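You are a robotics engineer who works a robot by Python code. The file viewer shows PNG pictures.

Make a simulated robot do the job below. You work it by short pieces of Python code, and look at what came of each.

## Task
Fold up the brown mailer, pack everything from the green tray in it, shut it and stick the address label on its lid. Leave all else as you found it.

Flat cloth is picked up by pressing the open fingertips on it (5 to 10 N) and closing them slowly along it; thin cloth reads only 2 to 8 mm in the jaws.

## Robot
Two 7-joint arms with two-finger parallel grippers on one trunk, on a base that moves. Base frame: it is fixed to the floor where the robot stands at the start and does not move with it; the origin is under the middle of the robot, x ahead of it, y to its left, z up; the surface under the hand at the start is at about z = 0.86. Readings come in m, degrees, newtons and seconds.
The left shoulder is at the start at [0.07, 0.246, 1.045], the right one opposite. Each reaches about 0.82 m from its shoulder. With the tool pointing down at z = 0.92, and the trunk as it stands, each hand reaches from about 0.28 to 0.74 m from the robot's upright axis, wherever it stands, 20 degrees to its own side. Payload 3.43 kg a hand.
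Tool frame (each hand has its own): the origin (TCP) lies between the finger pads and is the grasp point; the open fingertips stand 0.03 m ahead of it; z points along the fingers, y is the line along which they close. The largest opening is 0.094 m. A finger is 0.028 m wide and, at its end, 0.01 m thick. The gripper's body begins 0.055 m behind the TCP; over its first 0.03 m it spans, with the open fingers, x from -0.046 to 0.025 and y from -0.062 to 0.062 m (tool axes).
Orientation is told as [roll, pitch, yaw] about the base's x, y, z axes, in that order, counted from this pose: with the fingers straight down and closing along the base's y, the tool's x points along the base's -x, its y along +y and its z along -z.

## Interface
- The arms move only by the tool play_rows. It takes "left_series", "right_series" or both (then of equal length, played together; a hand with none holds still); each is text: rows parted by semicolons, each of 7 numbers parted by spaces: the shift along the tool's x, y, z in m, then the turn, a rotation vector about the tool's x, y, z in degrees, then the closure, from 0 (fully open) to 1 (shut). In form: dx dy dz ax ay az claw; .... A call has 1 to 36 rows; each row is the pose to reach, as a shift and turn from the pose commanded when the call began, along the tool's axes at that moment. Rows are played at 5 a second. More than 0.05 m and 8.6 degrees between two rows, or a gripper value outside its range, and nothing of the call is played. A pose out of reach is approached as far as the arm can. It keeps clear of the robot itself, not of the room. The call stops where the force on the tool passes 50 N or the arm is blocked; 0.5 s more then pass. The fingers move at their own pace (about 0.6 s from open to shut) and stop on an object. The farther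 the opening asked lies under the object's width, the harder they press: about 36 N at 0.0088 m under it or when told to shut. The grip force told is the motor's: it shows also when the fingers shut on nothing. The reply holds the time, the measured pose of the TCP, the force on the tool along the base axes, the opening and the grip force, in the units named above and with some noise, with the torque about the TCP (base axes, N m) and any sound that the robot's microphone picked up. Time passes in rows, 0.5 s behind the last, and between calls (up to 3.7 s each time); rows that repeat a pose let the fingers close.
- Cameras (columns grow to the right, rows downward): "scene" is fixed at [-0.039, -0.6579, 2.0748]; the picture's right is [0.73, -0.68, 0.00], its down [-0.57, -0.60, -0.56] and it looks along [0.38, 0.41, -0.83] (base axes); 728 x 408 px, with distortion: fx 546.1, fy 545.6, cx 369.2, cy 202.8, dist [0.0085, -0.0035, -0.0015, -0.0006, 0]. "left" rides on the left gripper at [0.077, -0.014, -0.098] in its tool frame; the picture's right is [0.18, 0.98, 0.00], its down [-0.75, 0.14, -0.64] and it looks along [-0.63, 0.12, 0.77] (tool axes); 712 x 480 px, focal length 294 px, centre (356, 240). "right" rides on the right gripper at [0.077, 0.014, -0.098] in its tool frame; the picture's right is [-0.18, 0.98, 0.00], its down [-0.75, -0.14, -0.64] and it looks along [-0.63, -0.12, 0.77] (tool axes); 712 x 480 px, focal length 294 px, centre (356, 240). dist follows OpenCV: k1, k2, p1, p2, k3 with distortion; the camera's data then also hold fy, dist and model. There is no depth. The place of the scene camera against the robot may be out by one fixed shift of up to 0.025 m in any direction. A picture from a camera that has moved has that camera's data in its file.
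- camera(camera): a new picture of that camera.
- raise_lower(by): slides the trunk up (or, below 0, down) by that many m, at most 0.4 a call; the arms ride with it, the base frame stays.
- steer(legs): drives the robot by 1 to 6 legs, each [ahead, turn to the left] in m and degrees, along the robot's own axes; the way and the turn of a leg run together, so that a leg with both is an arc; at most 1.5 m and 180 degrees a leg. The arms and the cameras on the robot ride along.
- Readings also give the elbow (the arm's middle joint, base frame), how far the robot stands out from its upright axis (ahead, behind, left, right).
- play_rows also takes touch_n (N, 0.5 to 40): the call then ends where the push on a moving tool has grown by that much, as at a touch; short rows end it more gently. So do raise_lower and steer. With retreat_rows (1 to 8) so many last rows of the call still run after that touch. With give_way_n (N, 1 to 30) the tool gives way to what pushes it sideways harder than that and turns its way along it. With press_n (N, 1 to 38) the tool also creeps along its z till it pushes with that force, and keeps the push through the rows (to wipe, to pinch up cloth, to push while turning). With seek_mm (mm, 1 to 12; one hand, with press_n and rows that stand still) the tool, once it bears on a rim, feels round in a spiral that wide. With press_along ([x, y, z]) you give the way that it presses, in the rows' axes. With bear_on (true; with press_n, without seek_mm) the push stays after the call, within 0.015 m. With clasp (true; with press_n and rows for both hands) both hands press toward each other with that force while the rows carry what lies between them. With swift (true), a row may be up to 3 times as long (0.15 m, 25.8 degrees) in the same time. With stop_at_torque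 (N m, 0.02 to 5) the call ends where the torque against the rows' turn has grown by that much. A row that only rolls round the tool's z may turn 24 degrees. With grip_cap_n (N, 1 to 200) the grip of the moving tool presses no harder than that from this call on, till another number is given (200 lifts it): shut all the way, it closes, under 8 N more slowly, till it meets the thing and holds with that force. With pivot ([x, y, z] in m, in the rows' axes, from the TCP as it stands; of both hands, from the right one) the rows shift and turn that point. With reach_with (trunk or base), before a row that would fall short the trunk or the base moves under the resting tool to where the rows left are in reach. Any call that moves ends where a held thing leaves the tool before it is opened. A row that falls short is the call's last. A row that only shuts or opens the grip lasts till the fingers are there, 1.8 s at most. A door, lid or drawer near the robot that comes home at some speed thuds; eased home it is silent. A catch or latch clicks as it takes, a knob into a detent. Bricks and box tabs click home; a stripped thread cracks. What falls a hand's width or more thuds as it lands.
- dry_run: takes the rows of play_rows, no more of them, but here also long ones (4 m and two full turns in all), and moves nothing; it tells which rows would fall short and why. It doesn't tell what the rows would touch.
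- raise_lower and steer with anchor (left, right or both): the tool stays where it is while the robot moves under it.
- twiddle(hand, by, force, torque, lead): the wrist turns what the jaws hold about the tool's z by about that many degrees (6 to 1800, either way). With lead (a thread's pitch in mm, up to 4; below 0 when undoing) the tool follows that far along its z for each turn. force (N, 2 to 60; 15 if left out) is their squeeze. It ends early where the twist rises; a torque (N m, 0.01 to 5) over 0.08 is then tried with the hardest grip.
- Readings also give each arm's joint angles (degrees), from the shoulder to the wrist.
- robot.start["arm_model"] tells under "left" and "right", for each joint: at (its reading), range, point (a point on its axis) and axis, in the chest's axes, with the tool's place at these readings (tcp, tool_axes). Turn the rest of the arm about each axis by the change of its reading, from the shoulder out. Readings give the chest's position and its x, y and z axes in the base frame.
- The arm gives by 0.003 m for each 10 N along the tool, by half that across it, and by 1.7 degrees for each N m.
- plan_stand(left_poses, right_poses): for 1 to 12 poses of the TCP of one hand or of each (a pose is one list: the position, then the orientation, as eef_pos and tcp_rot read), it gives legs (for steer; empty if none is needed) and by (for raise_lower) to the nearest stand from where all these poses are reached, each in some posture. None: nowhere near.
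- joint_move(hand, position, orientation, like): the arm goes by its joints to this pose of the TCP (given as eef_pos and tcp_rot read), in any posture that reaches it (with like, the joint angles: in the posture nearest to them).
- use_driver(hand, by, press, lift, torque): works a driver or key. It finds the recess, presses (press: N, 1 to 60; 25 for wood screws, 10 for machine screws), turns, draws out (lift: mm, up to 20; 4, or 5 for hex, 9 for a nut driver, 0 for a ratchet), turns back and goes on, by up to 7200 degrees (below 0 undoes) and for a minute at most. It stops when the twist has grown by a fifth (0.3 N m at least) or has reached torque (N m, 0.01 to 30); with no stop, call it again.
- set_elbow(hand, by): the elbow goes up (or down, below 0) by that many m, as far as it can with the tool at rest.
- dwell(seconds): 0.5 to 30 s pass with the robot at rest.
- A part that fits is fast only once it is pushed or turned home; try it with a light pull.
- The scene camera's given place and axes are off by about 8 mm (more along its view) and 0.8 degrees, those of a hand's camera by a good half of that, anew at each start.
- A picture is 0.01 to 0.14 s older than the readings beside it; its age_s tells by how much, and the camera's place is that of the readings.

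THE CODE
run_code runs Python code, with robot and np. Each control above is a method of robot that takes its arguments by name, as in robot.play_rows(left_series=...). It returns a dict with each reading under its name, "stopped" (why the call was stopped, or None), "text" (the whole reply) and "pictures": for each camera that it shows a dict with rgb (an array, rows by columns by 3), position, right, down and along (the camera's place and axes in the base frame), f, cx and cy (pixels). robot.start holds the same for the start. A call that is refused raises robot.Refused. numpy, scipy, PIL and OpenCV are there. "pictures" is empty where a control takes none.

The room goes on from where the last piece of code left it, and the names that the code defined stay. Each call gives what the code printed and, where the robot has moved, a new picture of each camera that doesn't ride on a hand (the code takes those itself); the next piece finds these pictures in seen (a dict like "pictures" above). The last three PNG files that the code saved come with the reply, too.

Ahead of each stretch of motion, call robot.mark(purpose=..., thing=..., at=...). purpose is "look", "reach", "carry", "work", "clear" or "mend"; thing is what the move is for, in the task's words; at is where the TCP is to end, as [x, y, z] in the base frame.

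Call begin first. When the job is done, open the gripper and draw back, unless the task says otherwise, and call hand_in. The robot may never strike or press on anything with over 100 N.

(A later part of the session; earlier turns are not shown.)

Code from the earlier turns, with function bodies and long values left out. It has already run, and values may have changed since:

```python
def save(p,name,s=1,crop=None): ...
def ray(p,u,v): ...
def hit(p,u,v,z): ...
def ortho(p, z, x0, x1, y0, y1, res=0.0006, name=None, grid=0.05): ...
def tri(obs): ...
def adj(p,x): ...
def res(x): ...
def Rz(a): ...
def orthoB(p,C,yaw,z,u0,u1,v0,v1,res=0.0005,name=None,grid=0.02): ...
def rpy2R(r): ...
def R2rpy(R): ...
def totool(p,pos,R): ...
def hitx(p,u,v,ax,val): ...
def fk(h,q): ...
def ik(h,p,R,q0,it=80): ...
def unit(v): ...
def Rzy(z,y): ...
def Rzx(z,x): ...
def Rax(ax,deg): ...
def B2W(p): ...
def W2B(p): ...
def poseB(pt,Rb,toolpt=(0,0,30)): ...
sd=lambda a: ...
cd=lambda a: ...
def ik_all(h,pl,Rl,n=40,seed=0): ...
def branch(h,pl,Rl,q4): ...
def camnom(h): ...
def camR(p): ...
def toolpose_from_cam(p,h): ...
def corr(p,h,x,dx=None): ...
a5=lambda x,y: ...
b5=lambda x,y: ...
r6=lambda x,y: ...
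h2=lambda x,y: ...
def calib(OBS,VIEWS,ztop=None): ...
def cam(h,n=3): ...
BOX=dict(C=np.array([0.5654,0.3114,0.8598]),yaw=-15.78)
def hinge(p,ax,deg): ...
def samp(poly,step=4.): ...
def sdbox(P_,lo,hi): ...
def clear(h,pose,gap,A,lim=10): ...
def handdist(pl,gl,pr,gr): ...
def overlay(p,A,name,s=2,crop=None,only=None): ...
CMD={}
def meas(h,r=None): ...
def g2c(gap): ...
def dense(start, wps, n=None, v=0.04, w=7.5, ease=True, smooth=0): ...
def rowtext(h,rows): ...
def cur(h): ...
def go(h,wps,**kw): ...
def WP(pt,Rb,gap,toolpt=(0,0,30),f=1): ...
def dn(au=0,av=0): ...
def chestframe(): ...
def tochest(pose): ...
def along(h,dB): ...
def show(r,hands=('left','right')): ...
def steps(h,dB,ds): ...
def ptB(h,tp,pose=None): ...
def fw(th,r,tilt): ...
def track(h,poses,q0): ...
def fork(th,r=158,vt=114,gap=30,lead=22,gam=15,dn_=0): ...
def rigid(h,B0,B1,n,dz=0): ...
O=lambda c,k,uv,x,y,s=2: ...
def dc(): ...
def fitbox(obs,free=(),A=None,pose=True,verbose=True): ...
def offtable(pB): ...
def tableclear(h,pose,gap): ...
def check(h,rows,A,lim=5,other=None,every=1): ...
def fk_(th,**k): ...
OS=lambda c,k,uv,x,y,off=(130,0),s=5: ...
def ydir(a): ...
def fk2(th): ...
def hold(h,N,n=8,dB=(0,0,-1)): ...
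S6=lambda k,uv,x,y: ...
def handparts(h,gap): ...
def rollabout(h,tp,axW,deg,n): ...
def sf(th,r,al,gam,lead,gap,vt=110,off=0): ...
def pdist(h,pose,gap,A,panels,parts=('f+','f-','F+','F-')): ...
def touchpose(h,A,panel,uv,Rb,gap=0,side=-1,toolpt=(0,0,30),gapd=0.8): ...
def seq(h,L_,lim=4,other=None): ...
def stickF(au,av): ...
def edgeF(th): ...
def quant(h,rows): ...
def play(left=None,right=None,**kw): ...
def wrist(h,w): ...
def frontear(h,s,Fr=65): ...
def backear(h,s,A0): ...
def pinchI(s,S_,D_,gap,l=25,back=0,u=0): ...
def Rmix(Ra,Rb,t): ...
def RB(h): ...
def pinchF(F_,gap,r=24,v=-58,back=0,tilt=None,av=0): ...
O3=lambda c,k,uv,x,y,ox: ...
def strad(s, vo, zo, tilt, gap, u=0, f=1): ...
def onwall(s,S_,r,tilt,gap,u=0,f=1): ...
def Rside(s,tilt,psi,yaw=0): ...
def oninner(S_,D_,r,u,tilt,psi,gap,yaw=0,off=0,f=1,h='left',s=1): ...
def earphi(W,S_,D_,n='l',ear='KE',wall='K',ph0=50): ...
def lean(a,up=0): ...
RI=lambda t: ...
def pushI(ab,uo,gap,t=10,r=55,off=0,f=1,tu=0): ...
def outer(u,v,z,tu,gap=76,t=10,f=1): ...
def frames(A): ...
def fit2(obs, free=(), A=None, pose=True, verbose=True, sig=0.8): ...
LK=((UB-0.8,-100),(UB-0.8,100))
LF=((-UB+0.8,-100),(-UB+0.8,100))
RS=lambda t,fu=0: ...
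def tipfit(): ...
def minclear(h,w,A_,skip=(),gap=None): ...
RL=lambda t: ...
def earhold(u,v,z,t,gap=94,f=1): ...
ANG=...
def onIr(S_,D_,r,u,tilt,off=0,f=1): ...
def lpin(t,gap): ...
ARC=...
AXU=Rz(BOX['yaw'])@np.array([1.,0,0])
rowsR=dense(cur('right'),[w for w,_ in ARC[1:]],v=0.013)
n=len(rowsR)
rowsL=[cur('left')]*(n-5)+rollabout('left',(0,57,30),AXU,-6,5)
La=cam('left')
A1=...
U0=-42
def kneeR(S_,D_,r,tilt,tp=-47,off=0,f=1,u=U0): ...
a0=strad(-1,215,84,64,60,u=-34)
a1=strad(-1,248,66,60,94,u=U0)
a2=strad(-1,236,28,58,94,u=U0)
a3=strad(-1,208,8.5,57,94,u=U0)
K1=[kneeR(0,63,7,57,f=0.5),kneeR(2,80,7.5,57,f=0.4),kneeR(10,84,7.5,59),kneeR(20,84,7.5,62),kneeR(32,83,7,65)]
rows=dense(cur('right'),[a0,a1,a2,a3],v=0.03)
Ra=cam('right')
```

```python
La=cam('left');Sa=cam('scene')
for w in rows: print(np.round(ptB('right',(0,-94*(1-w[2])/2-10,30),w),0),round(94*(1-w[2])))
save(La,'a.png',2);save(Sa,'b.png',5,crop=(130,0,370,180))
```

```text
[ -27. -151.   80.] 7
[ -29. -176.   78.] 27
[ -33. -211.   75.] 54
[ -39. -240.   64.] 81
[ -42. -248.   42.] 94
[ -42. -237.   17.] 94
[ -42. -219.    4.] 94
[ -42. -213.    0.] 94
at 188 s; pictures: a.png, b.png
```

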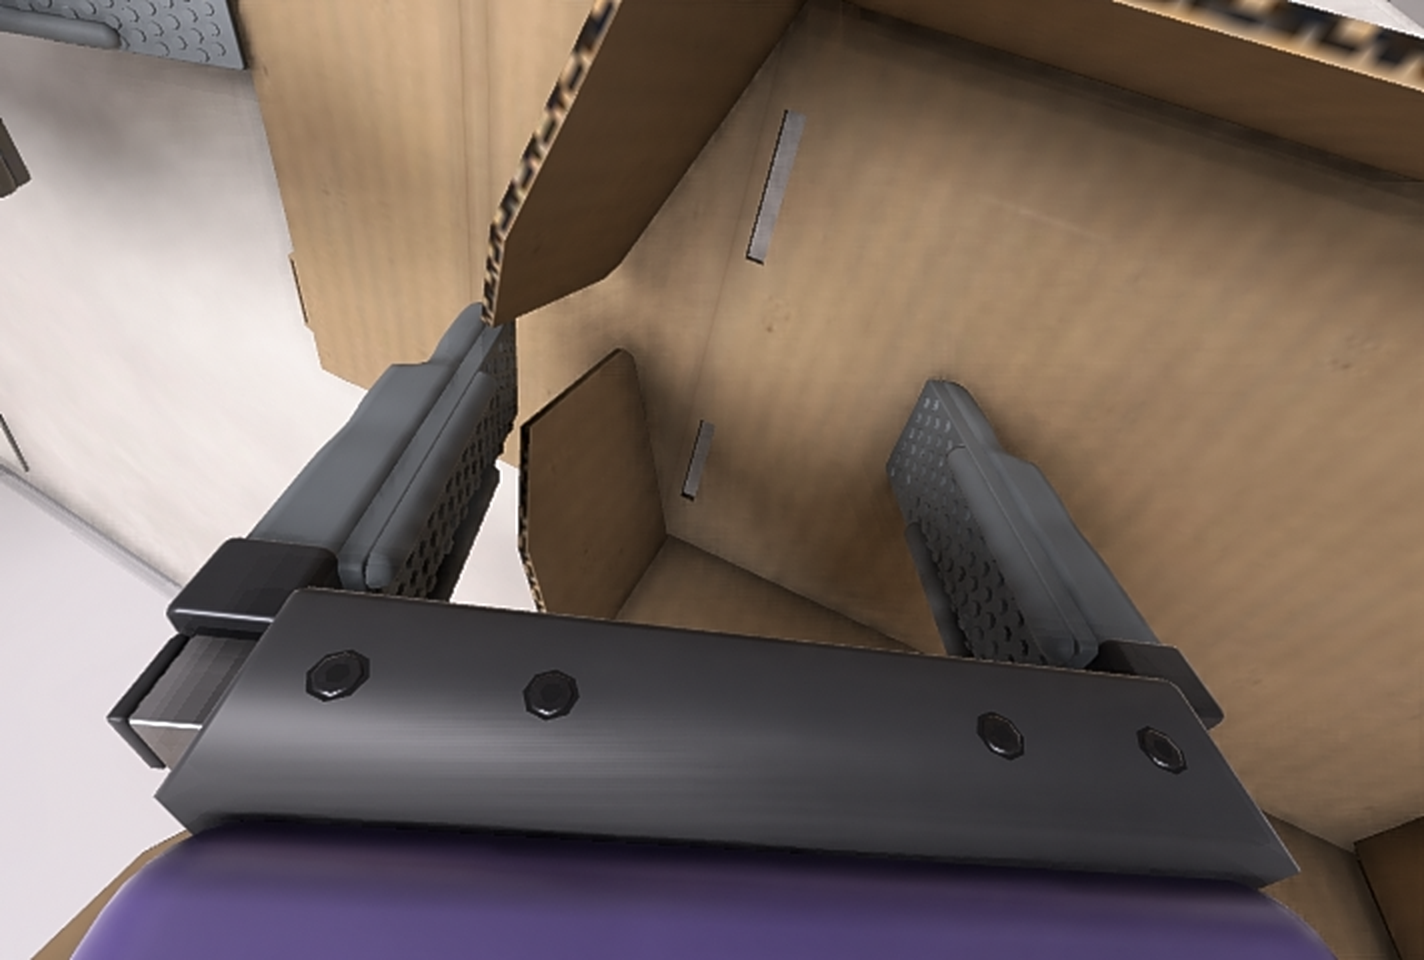

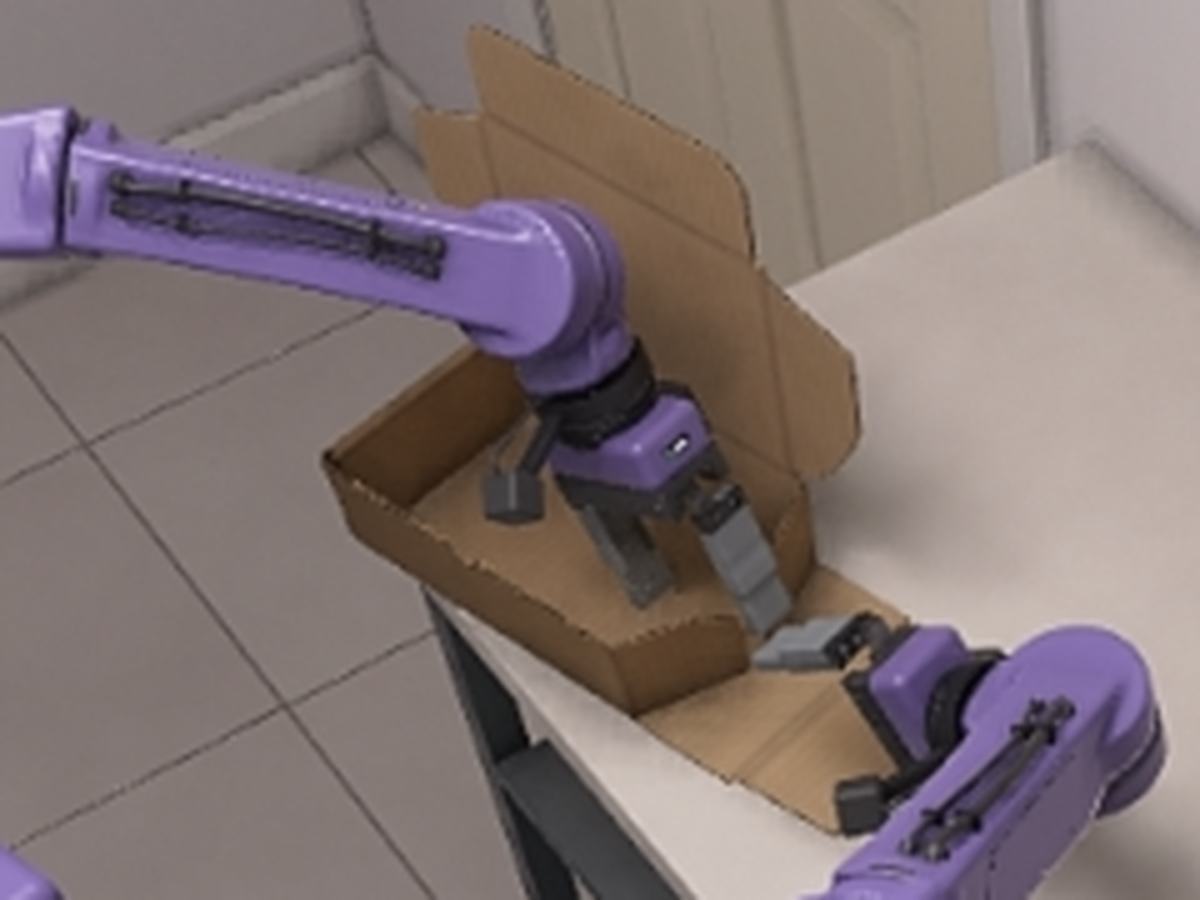

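```python
w=strad(-1,234,10,57,94,u=U0)
rows=dense(cur('right'),[w],n=5)
robot.mark(purpose='mend',thing='right side of the brown mailer',at=rows[-1][0].round(4).tolist())
r=play(right=rows)
La=cam('left');Ra=cam('right');Sa=cam('scene')
save(La,'a.png',2);save(Ra,'b.png',2);save(Sa,'c.png',5,crop=(130,0,370,180))
```

```text
t 189.7 stopped: None
  >> stops so far: 1, the hardest at 82 N
  left tipB [  4.5 -69.2  22.2] [-22.8  -0.6  11.5] F_B [ 1.2  5.1 14. ] T [0.83, 0.11, -0.06] gap 0.0941 0.1 q [118, -2, 54, 66, -14, -65, 64]
  right tipB [ -42.3 -209.1   50.8] [57.2  0.  11.3] F_B [ 0.2 -0.4 -0.1] T [-0.01, 0.01, 0.01] gap 0.0939 0.1 q [137, 58, 23, 90, 20, -82, 10]
  err right [0.3 0.5 0.3] [0.14 0.12 0.07]
at 190 s; pictures: scene, a.png, b.png, c.png
```

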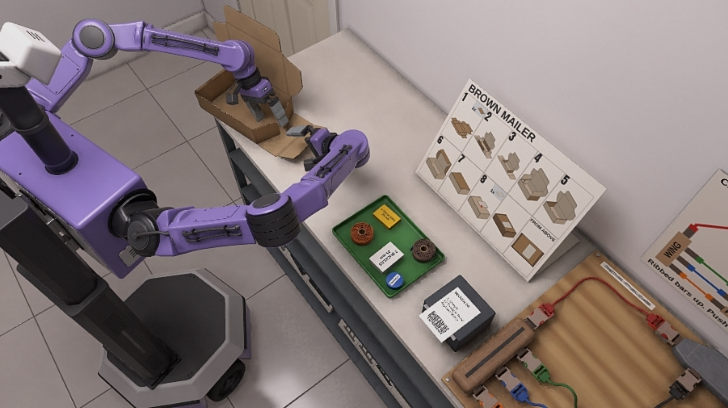

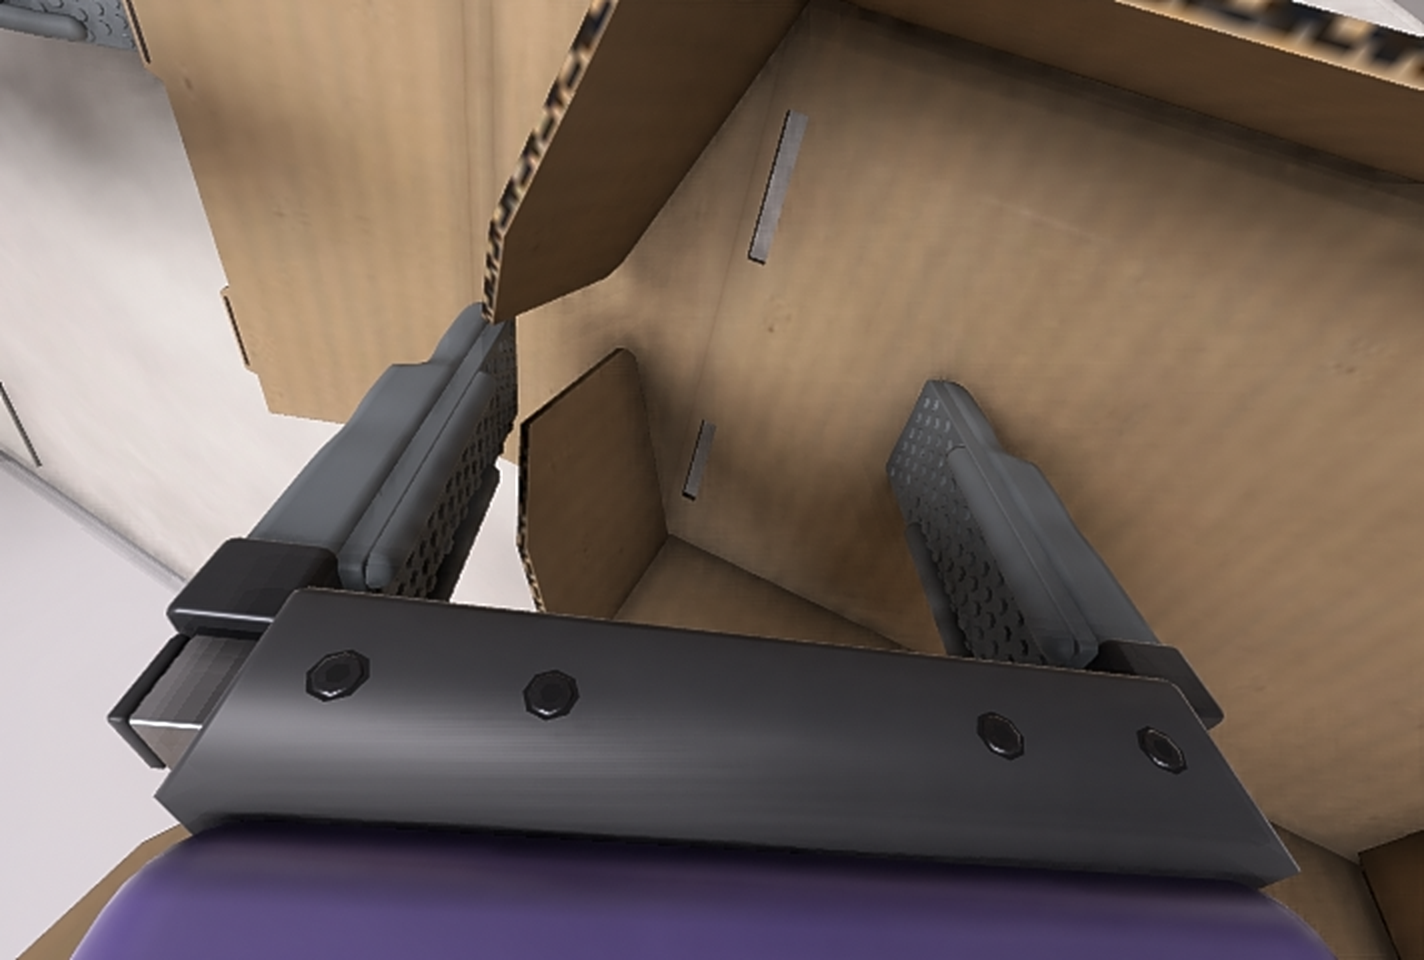

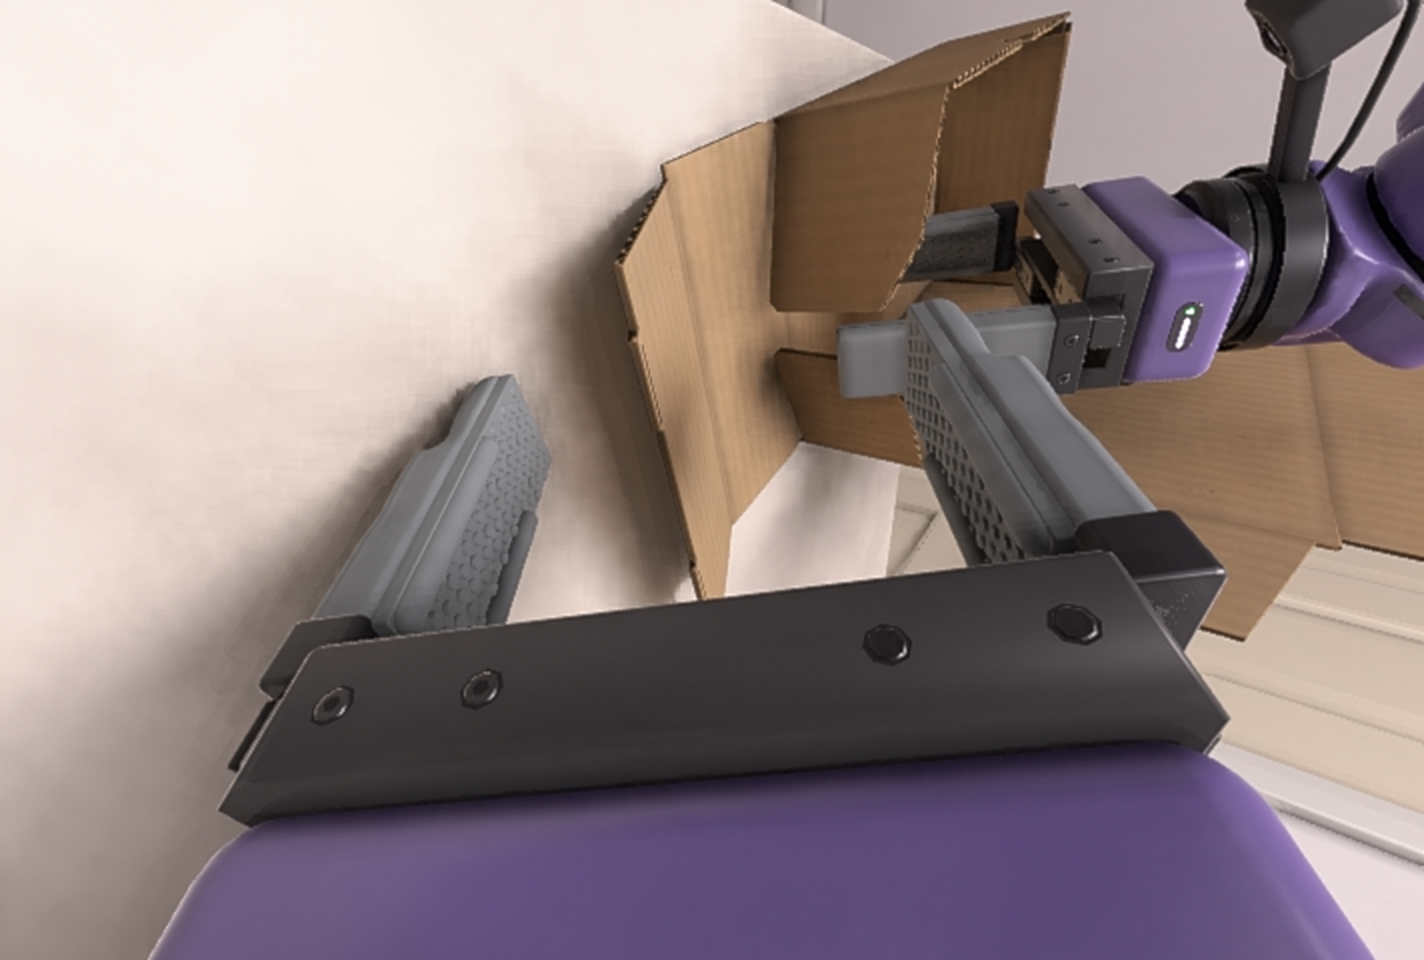

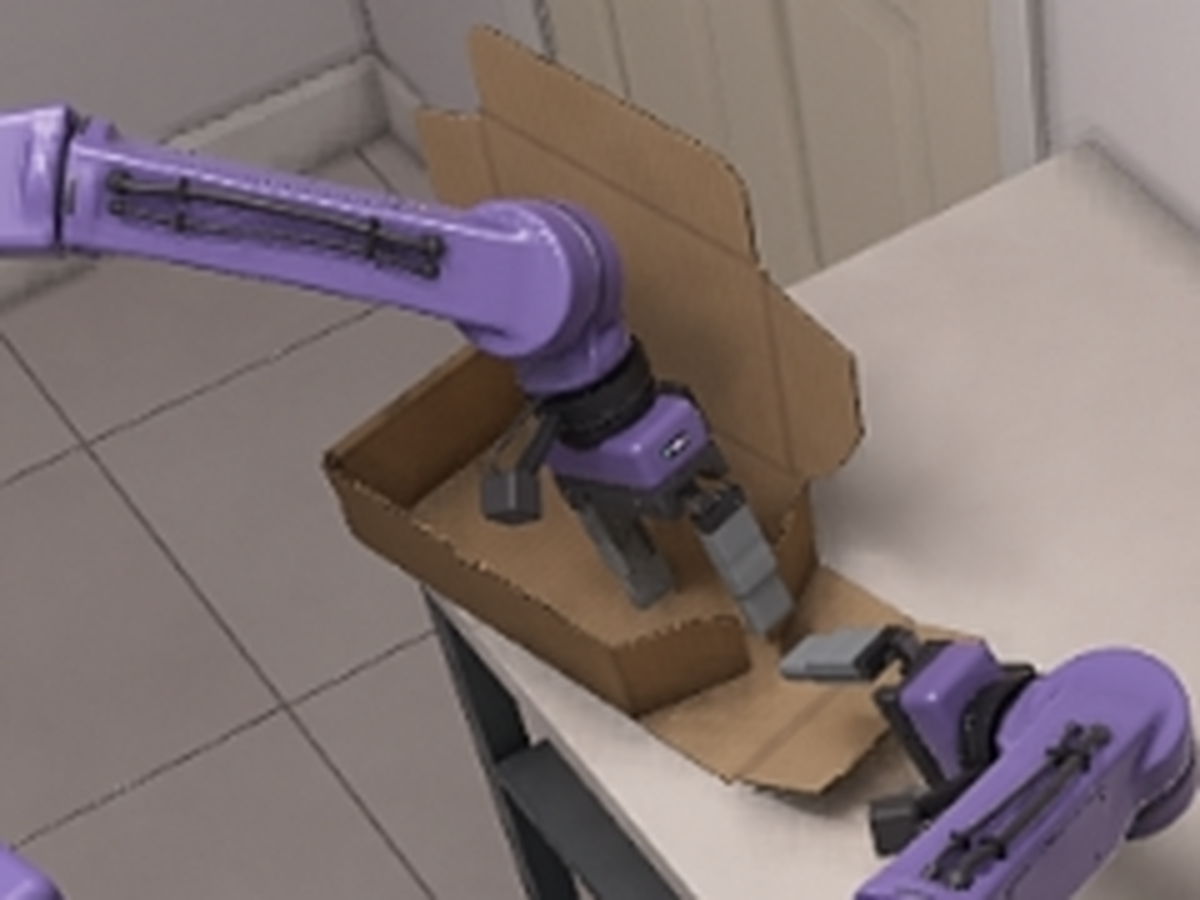

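```python
BOX['C']=B2W((-5,40,0));BOX['yaw']-=4
A1={**ANG,'Dr':30,'FEr':58,'KEr':68}
obs=[O(La,'B',(-57,-112),797,113),O(La,'B',(-25,-112),757,262),O(La,'B',(25,-112),708,422),O(La,'B',(57,-112),688,498),O(La,'B',LK,675,537),O(La,'B',LK,900,650),O(La,'B',LK,1340,853),O(La,'B',LF,850,3),O(La,'B',LF,1400,180),
 O(La,'Ir',(70.6,-261.4),270,412),O(La,'KEr',(127,-188,-0.8),525,425),O(La,'KEr',(82,-187,-0.8),625,349),O(La,'FEr',(-127,-188,-0.8),490,323),O(La,'FEr',(-82,-187,-0.8),610,273),
 O(Ra,'Sr',(-77.5,-187.8,-0.8),663,163),O(Ra,'Ir',(-70.6,-261.4,-0.8),619,263),O(Ra,'Sr',(77.5,-187.8,-0.8),735,523),O(Ra,'Sr',(77.5,-118.8,-0.8),801,442),O(Ra,'F',(-143,-116,-0.8),948,90),O(Ra,'Sl',(-77.5,187.8,-0.8),1069,22),O(Ra,'FEr',(-127,-188,-0.8),883,309),
 OS(Sa,'Sl',(-77.5,187.8),326,461),OS(Sa,'Ir',(-70.6,-261.4),820,790)]
ANG=fit2(obs,free=('Sr','Dr','F','FEr','KEr'),A=A1,sig=1.2)
print(dc(),[offtable(p) for p in [(-77,119,0),(77,119,0),(-77,-119,0),(0,0,0)]])
T=frames(ANG);print(np.round(T['KEr']@np.array([127,-188,0,1]),1),np.round(T['FEr']@np.array([-127,-188,0,1]),1),np.round(T['Ir']@np.array([0,-264.2,-0.8,1]),1))
mL=meas('left');mR_=meas('right')
print('left pin',np.round(ptB('left',(0,57,30),mL),1),'upper',np.round(ptB('left',(0,-47,30),mL),1),'cmd pin',np.round(ptB('left',(0,57,30)),1));print(np.round(RB('left'),2))
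print('right',np.round(ptB('right',(0,-47,30),mR_),1));print(np.round(RB('right'),2))
overlay(La,ANG,'a.png',2);overlay(Ra,ANG,'b.png',2,only=('B','Sr','Ir','Mr','F','FEr'))
```

```text
d [14.6  1.4  1.4] box {'C': array([0.4811, 0.402 , 0.8612]), 'yaw': 8.58619016811538} {'Sr': -0.1, 'Dr': 28.9, 'F': 85.0, 'FEr': 65.9, 'KEr': 70.4} res [0.8 1.  0.7 0.9 0.4 2.1 2.5 0.2 0.1 1.2 0.7 0.8 0.5 0.4 0.7 0.7 1.1 1.8 4.6 1.8 0.5 1.2 0.8]
(np.float64(85.1), np.float64(119.0), 14.1) [np.float64(18.5), np.float64(15.2), np.float64(-39.4), np.float64(-85.1)]
[   9.4 -139.4   50.6    1. ] [ -15.3 -144.7   55.1    1. ] [   0.  -255.4   34.4    1. ]
left pin [ -2.5 -54.7   0.4] upper [   2.1 -150.5   40.7] cmd pin [ -3.9 -60.5  -4.7]
[[-1.   -0.04  0.03]
 [-0.05  0.91 -0.41]
 [-0.01 -0.41 -0.91]]
right [ -38.8 -274.    10.3]
[[-1.   -0.02 -0.04]
 [-0.05  0.54  0.84]
 [ 0.    0.84 -0.54]]
at 190 s; pictures: a.png, b.png
```

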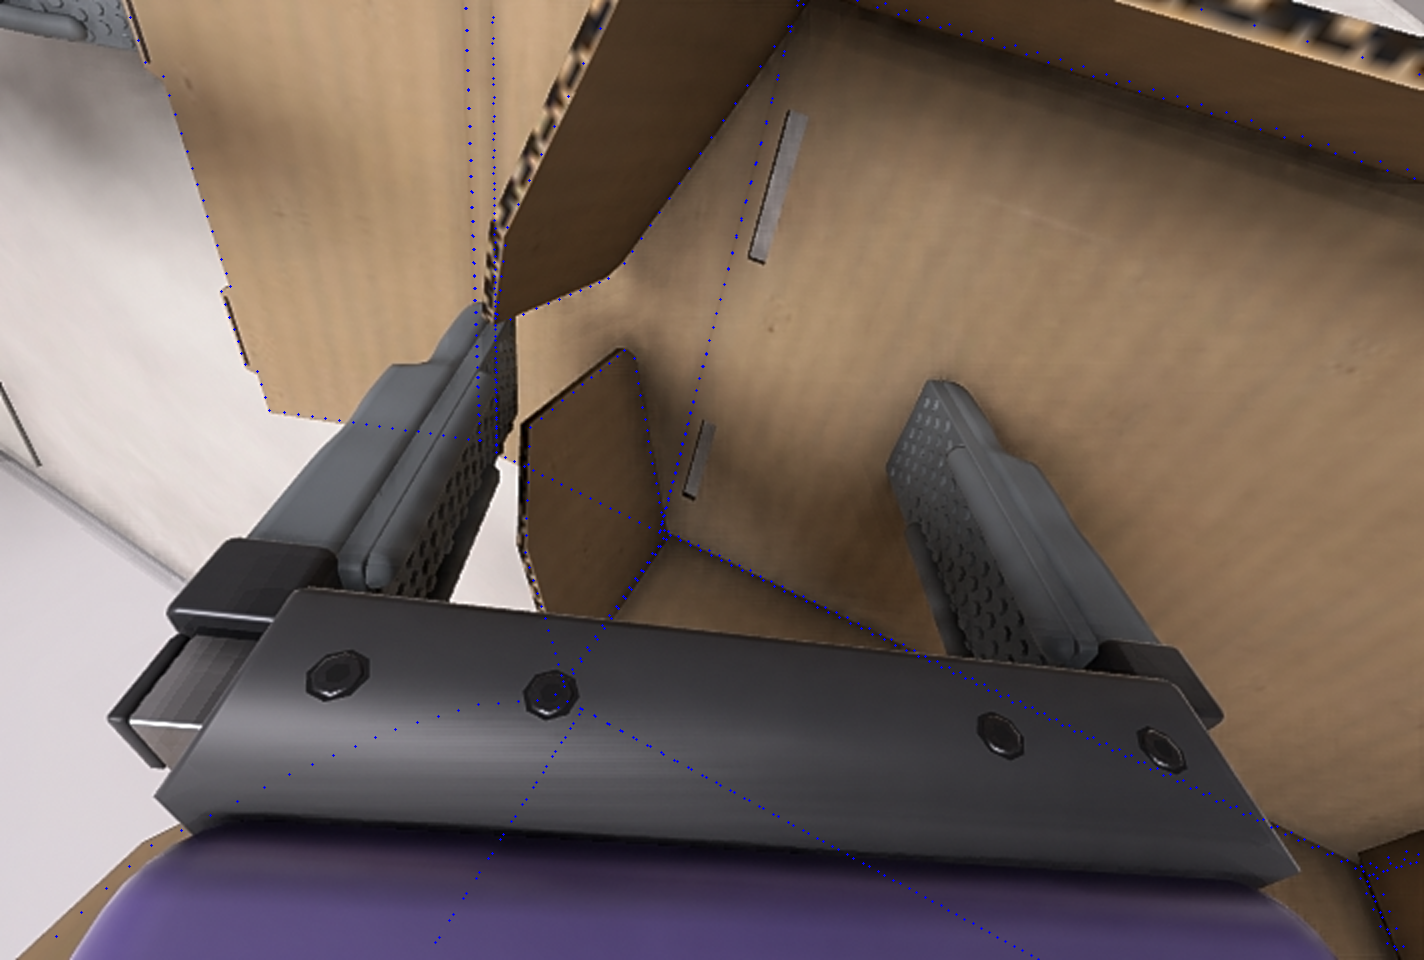

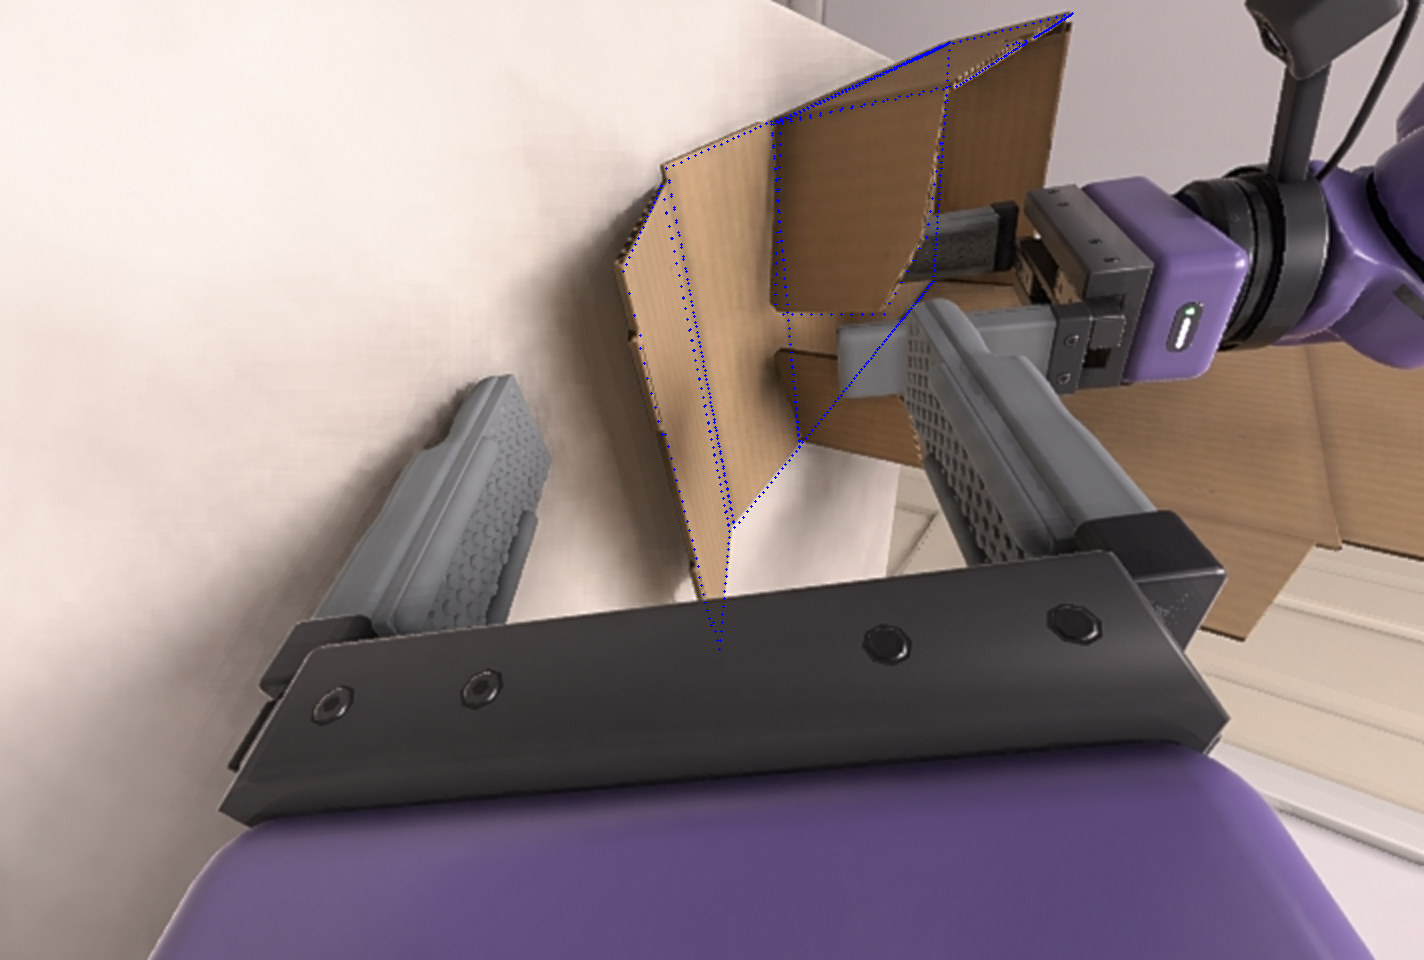

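```python
def safe(h,rows,A,lim=5,skip=(),start=None,other=None,sub=3,quiet=False):
    R_=[start or cur(h)]+list(rows);n=len(R_);worst={}
    o='right' if h=='left' else 'left';oo=other or cur(o)
    for i in range(n-1):
        a=A(i) if callable(A) else A
        for s in np.linspace(0,1,sub+1)[1:]:
            p=R_[i][0]*(1-s)+R_[i+1][0]*s;R=Rmix(R_[i][1],R_[i+1][1],s)
            gs={round(94*(1-np.interp(i+s+d,np.arange(n),[x[2] for x in R_]))) for d in (-1,0,1.6)}
            for g in gs:
                c=[x for x in clear(h,(p,R),g,a,lim) if x[2]!='table' and x[2] not in skip];t=tableclear(h,(p,R),g)
                if t[0]<lim: c.append((t[0],t[1],'table'))
                if s==1:
                    hd=handdist((p,R),g,oo[:2],94*(1-oo[2])) if h=='left' else handdist(oo[:2],94*(1-oo[2]),(p,R),g)
                    if hd[0]<15: c.append((hd[0],hd[1],'otherhand'))
                for d,a_,b_ in c:
                    if d<worst.get((a_,b_),(99,))[0]: worst[(a_,b_)]=(d,round(i+s,1),g)
    out=sorted((v,k) for k,v in worst.items())
    if not quiet: print(len(rows),'rows',out[:8])
    return out
U0=-40
b0=WP((U0,-270,60),RS(58),94,f=0.6);b1=WP((U0,-274,50),RS(59),60,f=0.6);b2=WP((U0,-272,43),RS(60),28,f=0.5)
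b3=WP((U0,-242,27),RS(60),28,f=0.5);b4=WP((U0,-219,21.5),RS(54),22,f=0.5)
rows=dense(cur('right'),[b0,b1,b2],v=0.03)+[b2[:3]]
rows+=dense(b2,[b3,b4],v=0.03)
safe('right',rows,ANG,lim=8)
print([round(94*(1-x[2])) for x in rows]);print(np.round(ptB('right',(0,-21,30),b4),1))
for D_ in (29,33,36,39): print(D_,clear('right',b4[:2],22,{**ANG,'Dr':D_},12),clear('right',b4[:2],7,{**ANG,'Dr':D_},3))
```

```text
15 rows [((-2.0, np.float64(15.0), 22), ('F-', 'Ir')), ((1.0, np.float64(15.0), 22), ('f-', 'Ir')), ((3.8, np.float64(0.3), 94), ('f-', 'table'))]
[94, 94, 85, 69, 54, 41, 31, 28, 28, 28, 28, 28, 26, 23, 22]
[ -40.  -231.3    4.5]
29 [(-1.8, 'F-', 'Ir'), (1.2, 'f-', 'Ir'), (6.1, 'f-', 'table')] [(-7.0, 'F-', 'Ir'), (-4.9, 'f-', 'Ir')]
33 [(3.2, 'F-', 'Ir'), (5.7, 'f-', 'Ir'), (6.1, 'f-', 'table')] [(-4.3, 'F-', 'Ir'), (-1.6, 'f-', 'Ir')]
36 [(6.1, 'f-', 'table'), (7.1, 'F-', 'Ir'), (9.1, 'f-', 'Ir'), (10.9, 'F+', 'Ir')] [(-0.4, 'F-', 'Ir'), (1.6, 'f-', 'Ir')]
39 [(6.1, 'f-', 'table'), (7.1, 'F+', 'Ir'), (9.5, 'f+', 'Ir'), (10.5, 'F-', 'Ir'), (11.1, 'f-', 'Ir')] [(-0.4, 'F+', 'Ir'), (2.0, 'f+', 'Ir'), (3.0, 'F-', 'Ir')]
at 190 s; pictures: none, as the robot has not moved
```

```python
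robot.mark(purpose='mend',thing='right inner wall of the brown mailer',at=rows[-1][0].round(4).tolist())
r=play(right=rows,touch_n=8) if False else play(right=rows[:9])
Ra=cam('right');overlay(Ra,ANG,'a.png',2,only=('B','Sr','Ir','Mr'))
X=ptB('right',(0,0,30),meas('right'));print(np.round(X,1))
```

```text
t 192.4 stopped: None
  >> stops so far: 1, the hardest at 82 N
  left tipB [  -0.4 -108.8   22.6] [-22.8  -0.6  11.5] F_B [ 1.5  6.4 14. ] T [0.85, 0.14, -0.04] gap 0.0941 0.1 q [118, -2, 54, 66, -14, -64, 64]
  right tipB [ -41.5 -273.6   42.7] [59.9 -0.1  8.6] F_B [-0.4 -0.5 -0.2] T [-0.03, 0.01, 0.0] gap 0.0276 0.1 q [135, 63, 24, 88, 20, -83, 9]
  err right [-1.  -0.4 -0.7] [-0.16 -0.01  0.05]
[ -41.1 -272.5   42.2]
at 192 s; pictures: scene, a.png
```

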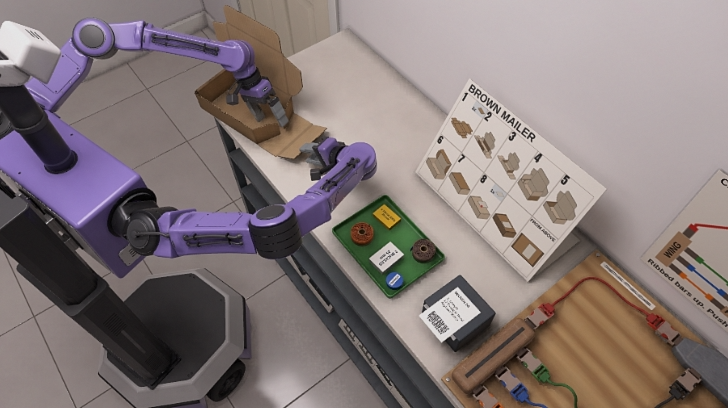

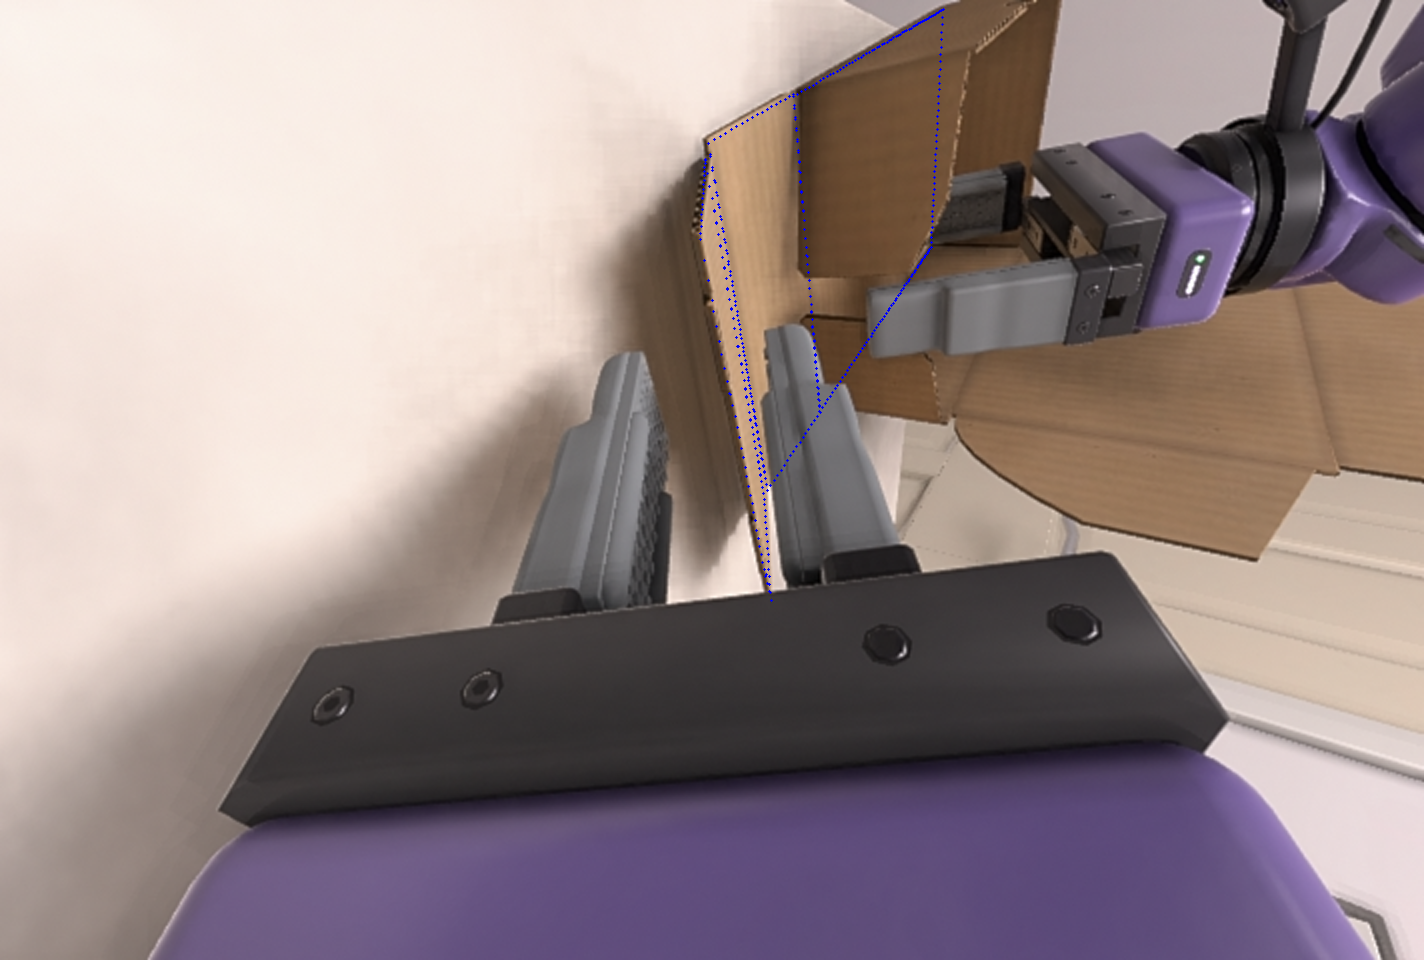

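```python
rows=dense(cur('right'),[b3,b4],v=0.03);rows+=[(b4[0],b4[1],1.0)]*2
r=play(right=rows)
print(np.round(ptB('right',(0,0,30),meas('right')),1))
if r['stopped'] is None and abs(r['right_ft_force'][1])<8:
    wl=earhold(-3,-152.5,37,19)
    rl=dense(cur('left'),[wl],n=3)
    rr=[cur('right')]*2+dense(cur('right'),[(CMD['right'][0]+Rz(BOX['yaw'])@np.array([0,-0.034,0]),CMD['right'][1],1.0)],n=7)
    robot.mark(purpose='mend',thing='right ears of the brown mailer',at=rr[-1][0].round(4).tolist())
    r=play(left=rl,right=rr)
    BOX['C']=B2W((0,-34,0))
    print(np.round(ptB('left',(0,57,30),meas('left')),1))
    La=cam('left');Ra=cam('right');A1={**ANG,'Dr':37,'KEr':95,'FEr':96}
    overlay(La,A1,'a.png',2);overlay(Ra,A1,'b.png',2,only=('B','Sr','Ir','Mr','F'))
```

```text
t 194.6 stopped: None
  >> left_mean force: [-0.36, 4.95, 14.42]
  >> right_mean force: [0.87, 0.65, 0.54]
  >> stops so far: 1, the hardest at 82 N
  left tipB [  -0.5 -108.9   22.7] [-22.9  -0.5  11.5] F_B [ 0.8  4.8 13.8] T [0.83, 0.16, -0.09] gap 0.094 0.0 q [118, -2, 54, 66, -14, -64, 64]
  right tipB [ -38.5 -219.3   22.7] [54.1  0.1  8.7] F_B [ 0.8  1.2 -0.3] T [0.03, 0.05, 0.02] gap 0.0066 36.4 q [135, 57, 24, 95, 14, -69, 8]
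  err right [ 0.4  0.4 -0.2] [-0.02  0.11  0.16]
[ -39.7 -218.6   21.3]
t 197.0 stopped: None
  >> stops so far: 1, the hardest at 82 N
  left tipB [  -1.4 -109.    20.6] [-19.2   0.4   9. ] F_B [ 4.2 -1.4  2.2] T [-0.06, -0.02, 0.21] gap 0.094 0.0 q [117, -5, 54, 61, -12, -71, 64]
  right tipB [ -41.7 -251.6   21.6] [54.2  0.2 10.1] F_B [-4.2  3.3  0.2] T [0.08, 0.07, 0.61] gap 0.0067 35.6 q [136, 59, 22, 91, 16, -76, 8]
  err left [ 2.7 -0.2 -1.2] [-0.31  0.34  0.37]
  err right [-1.8  1.9 -0.8] [0.21 0.2  1.48]
[ -0.9 -20.6   1.7]
at 197 s; pictures: scene, a.png, b.png
```

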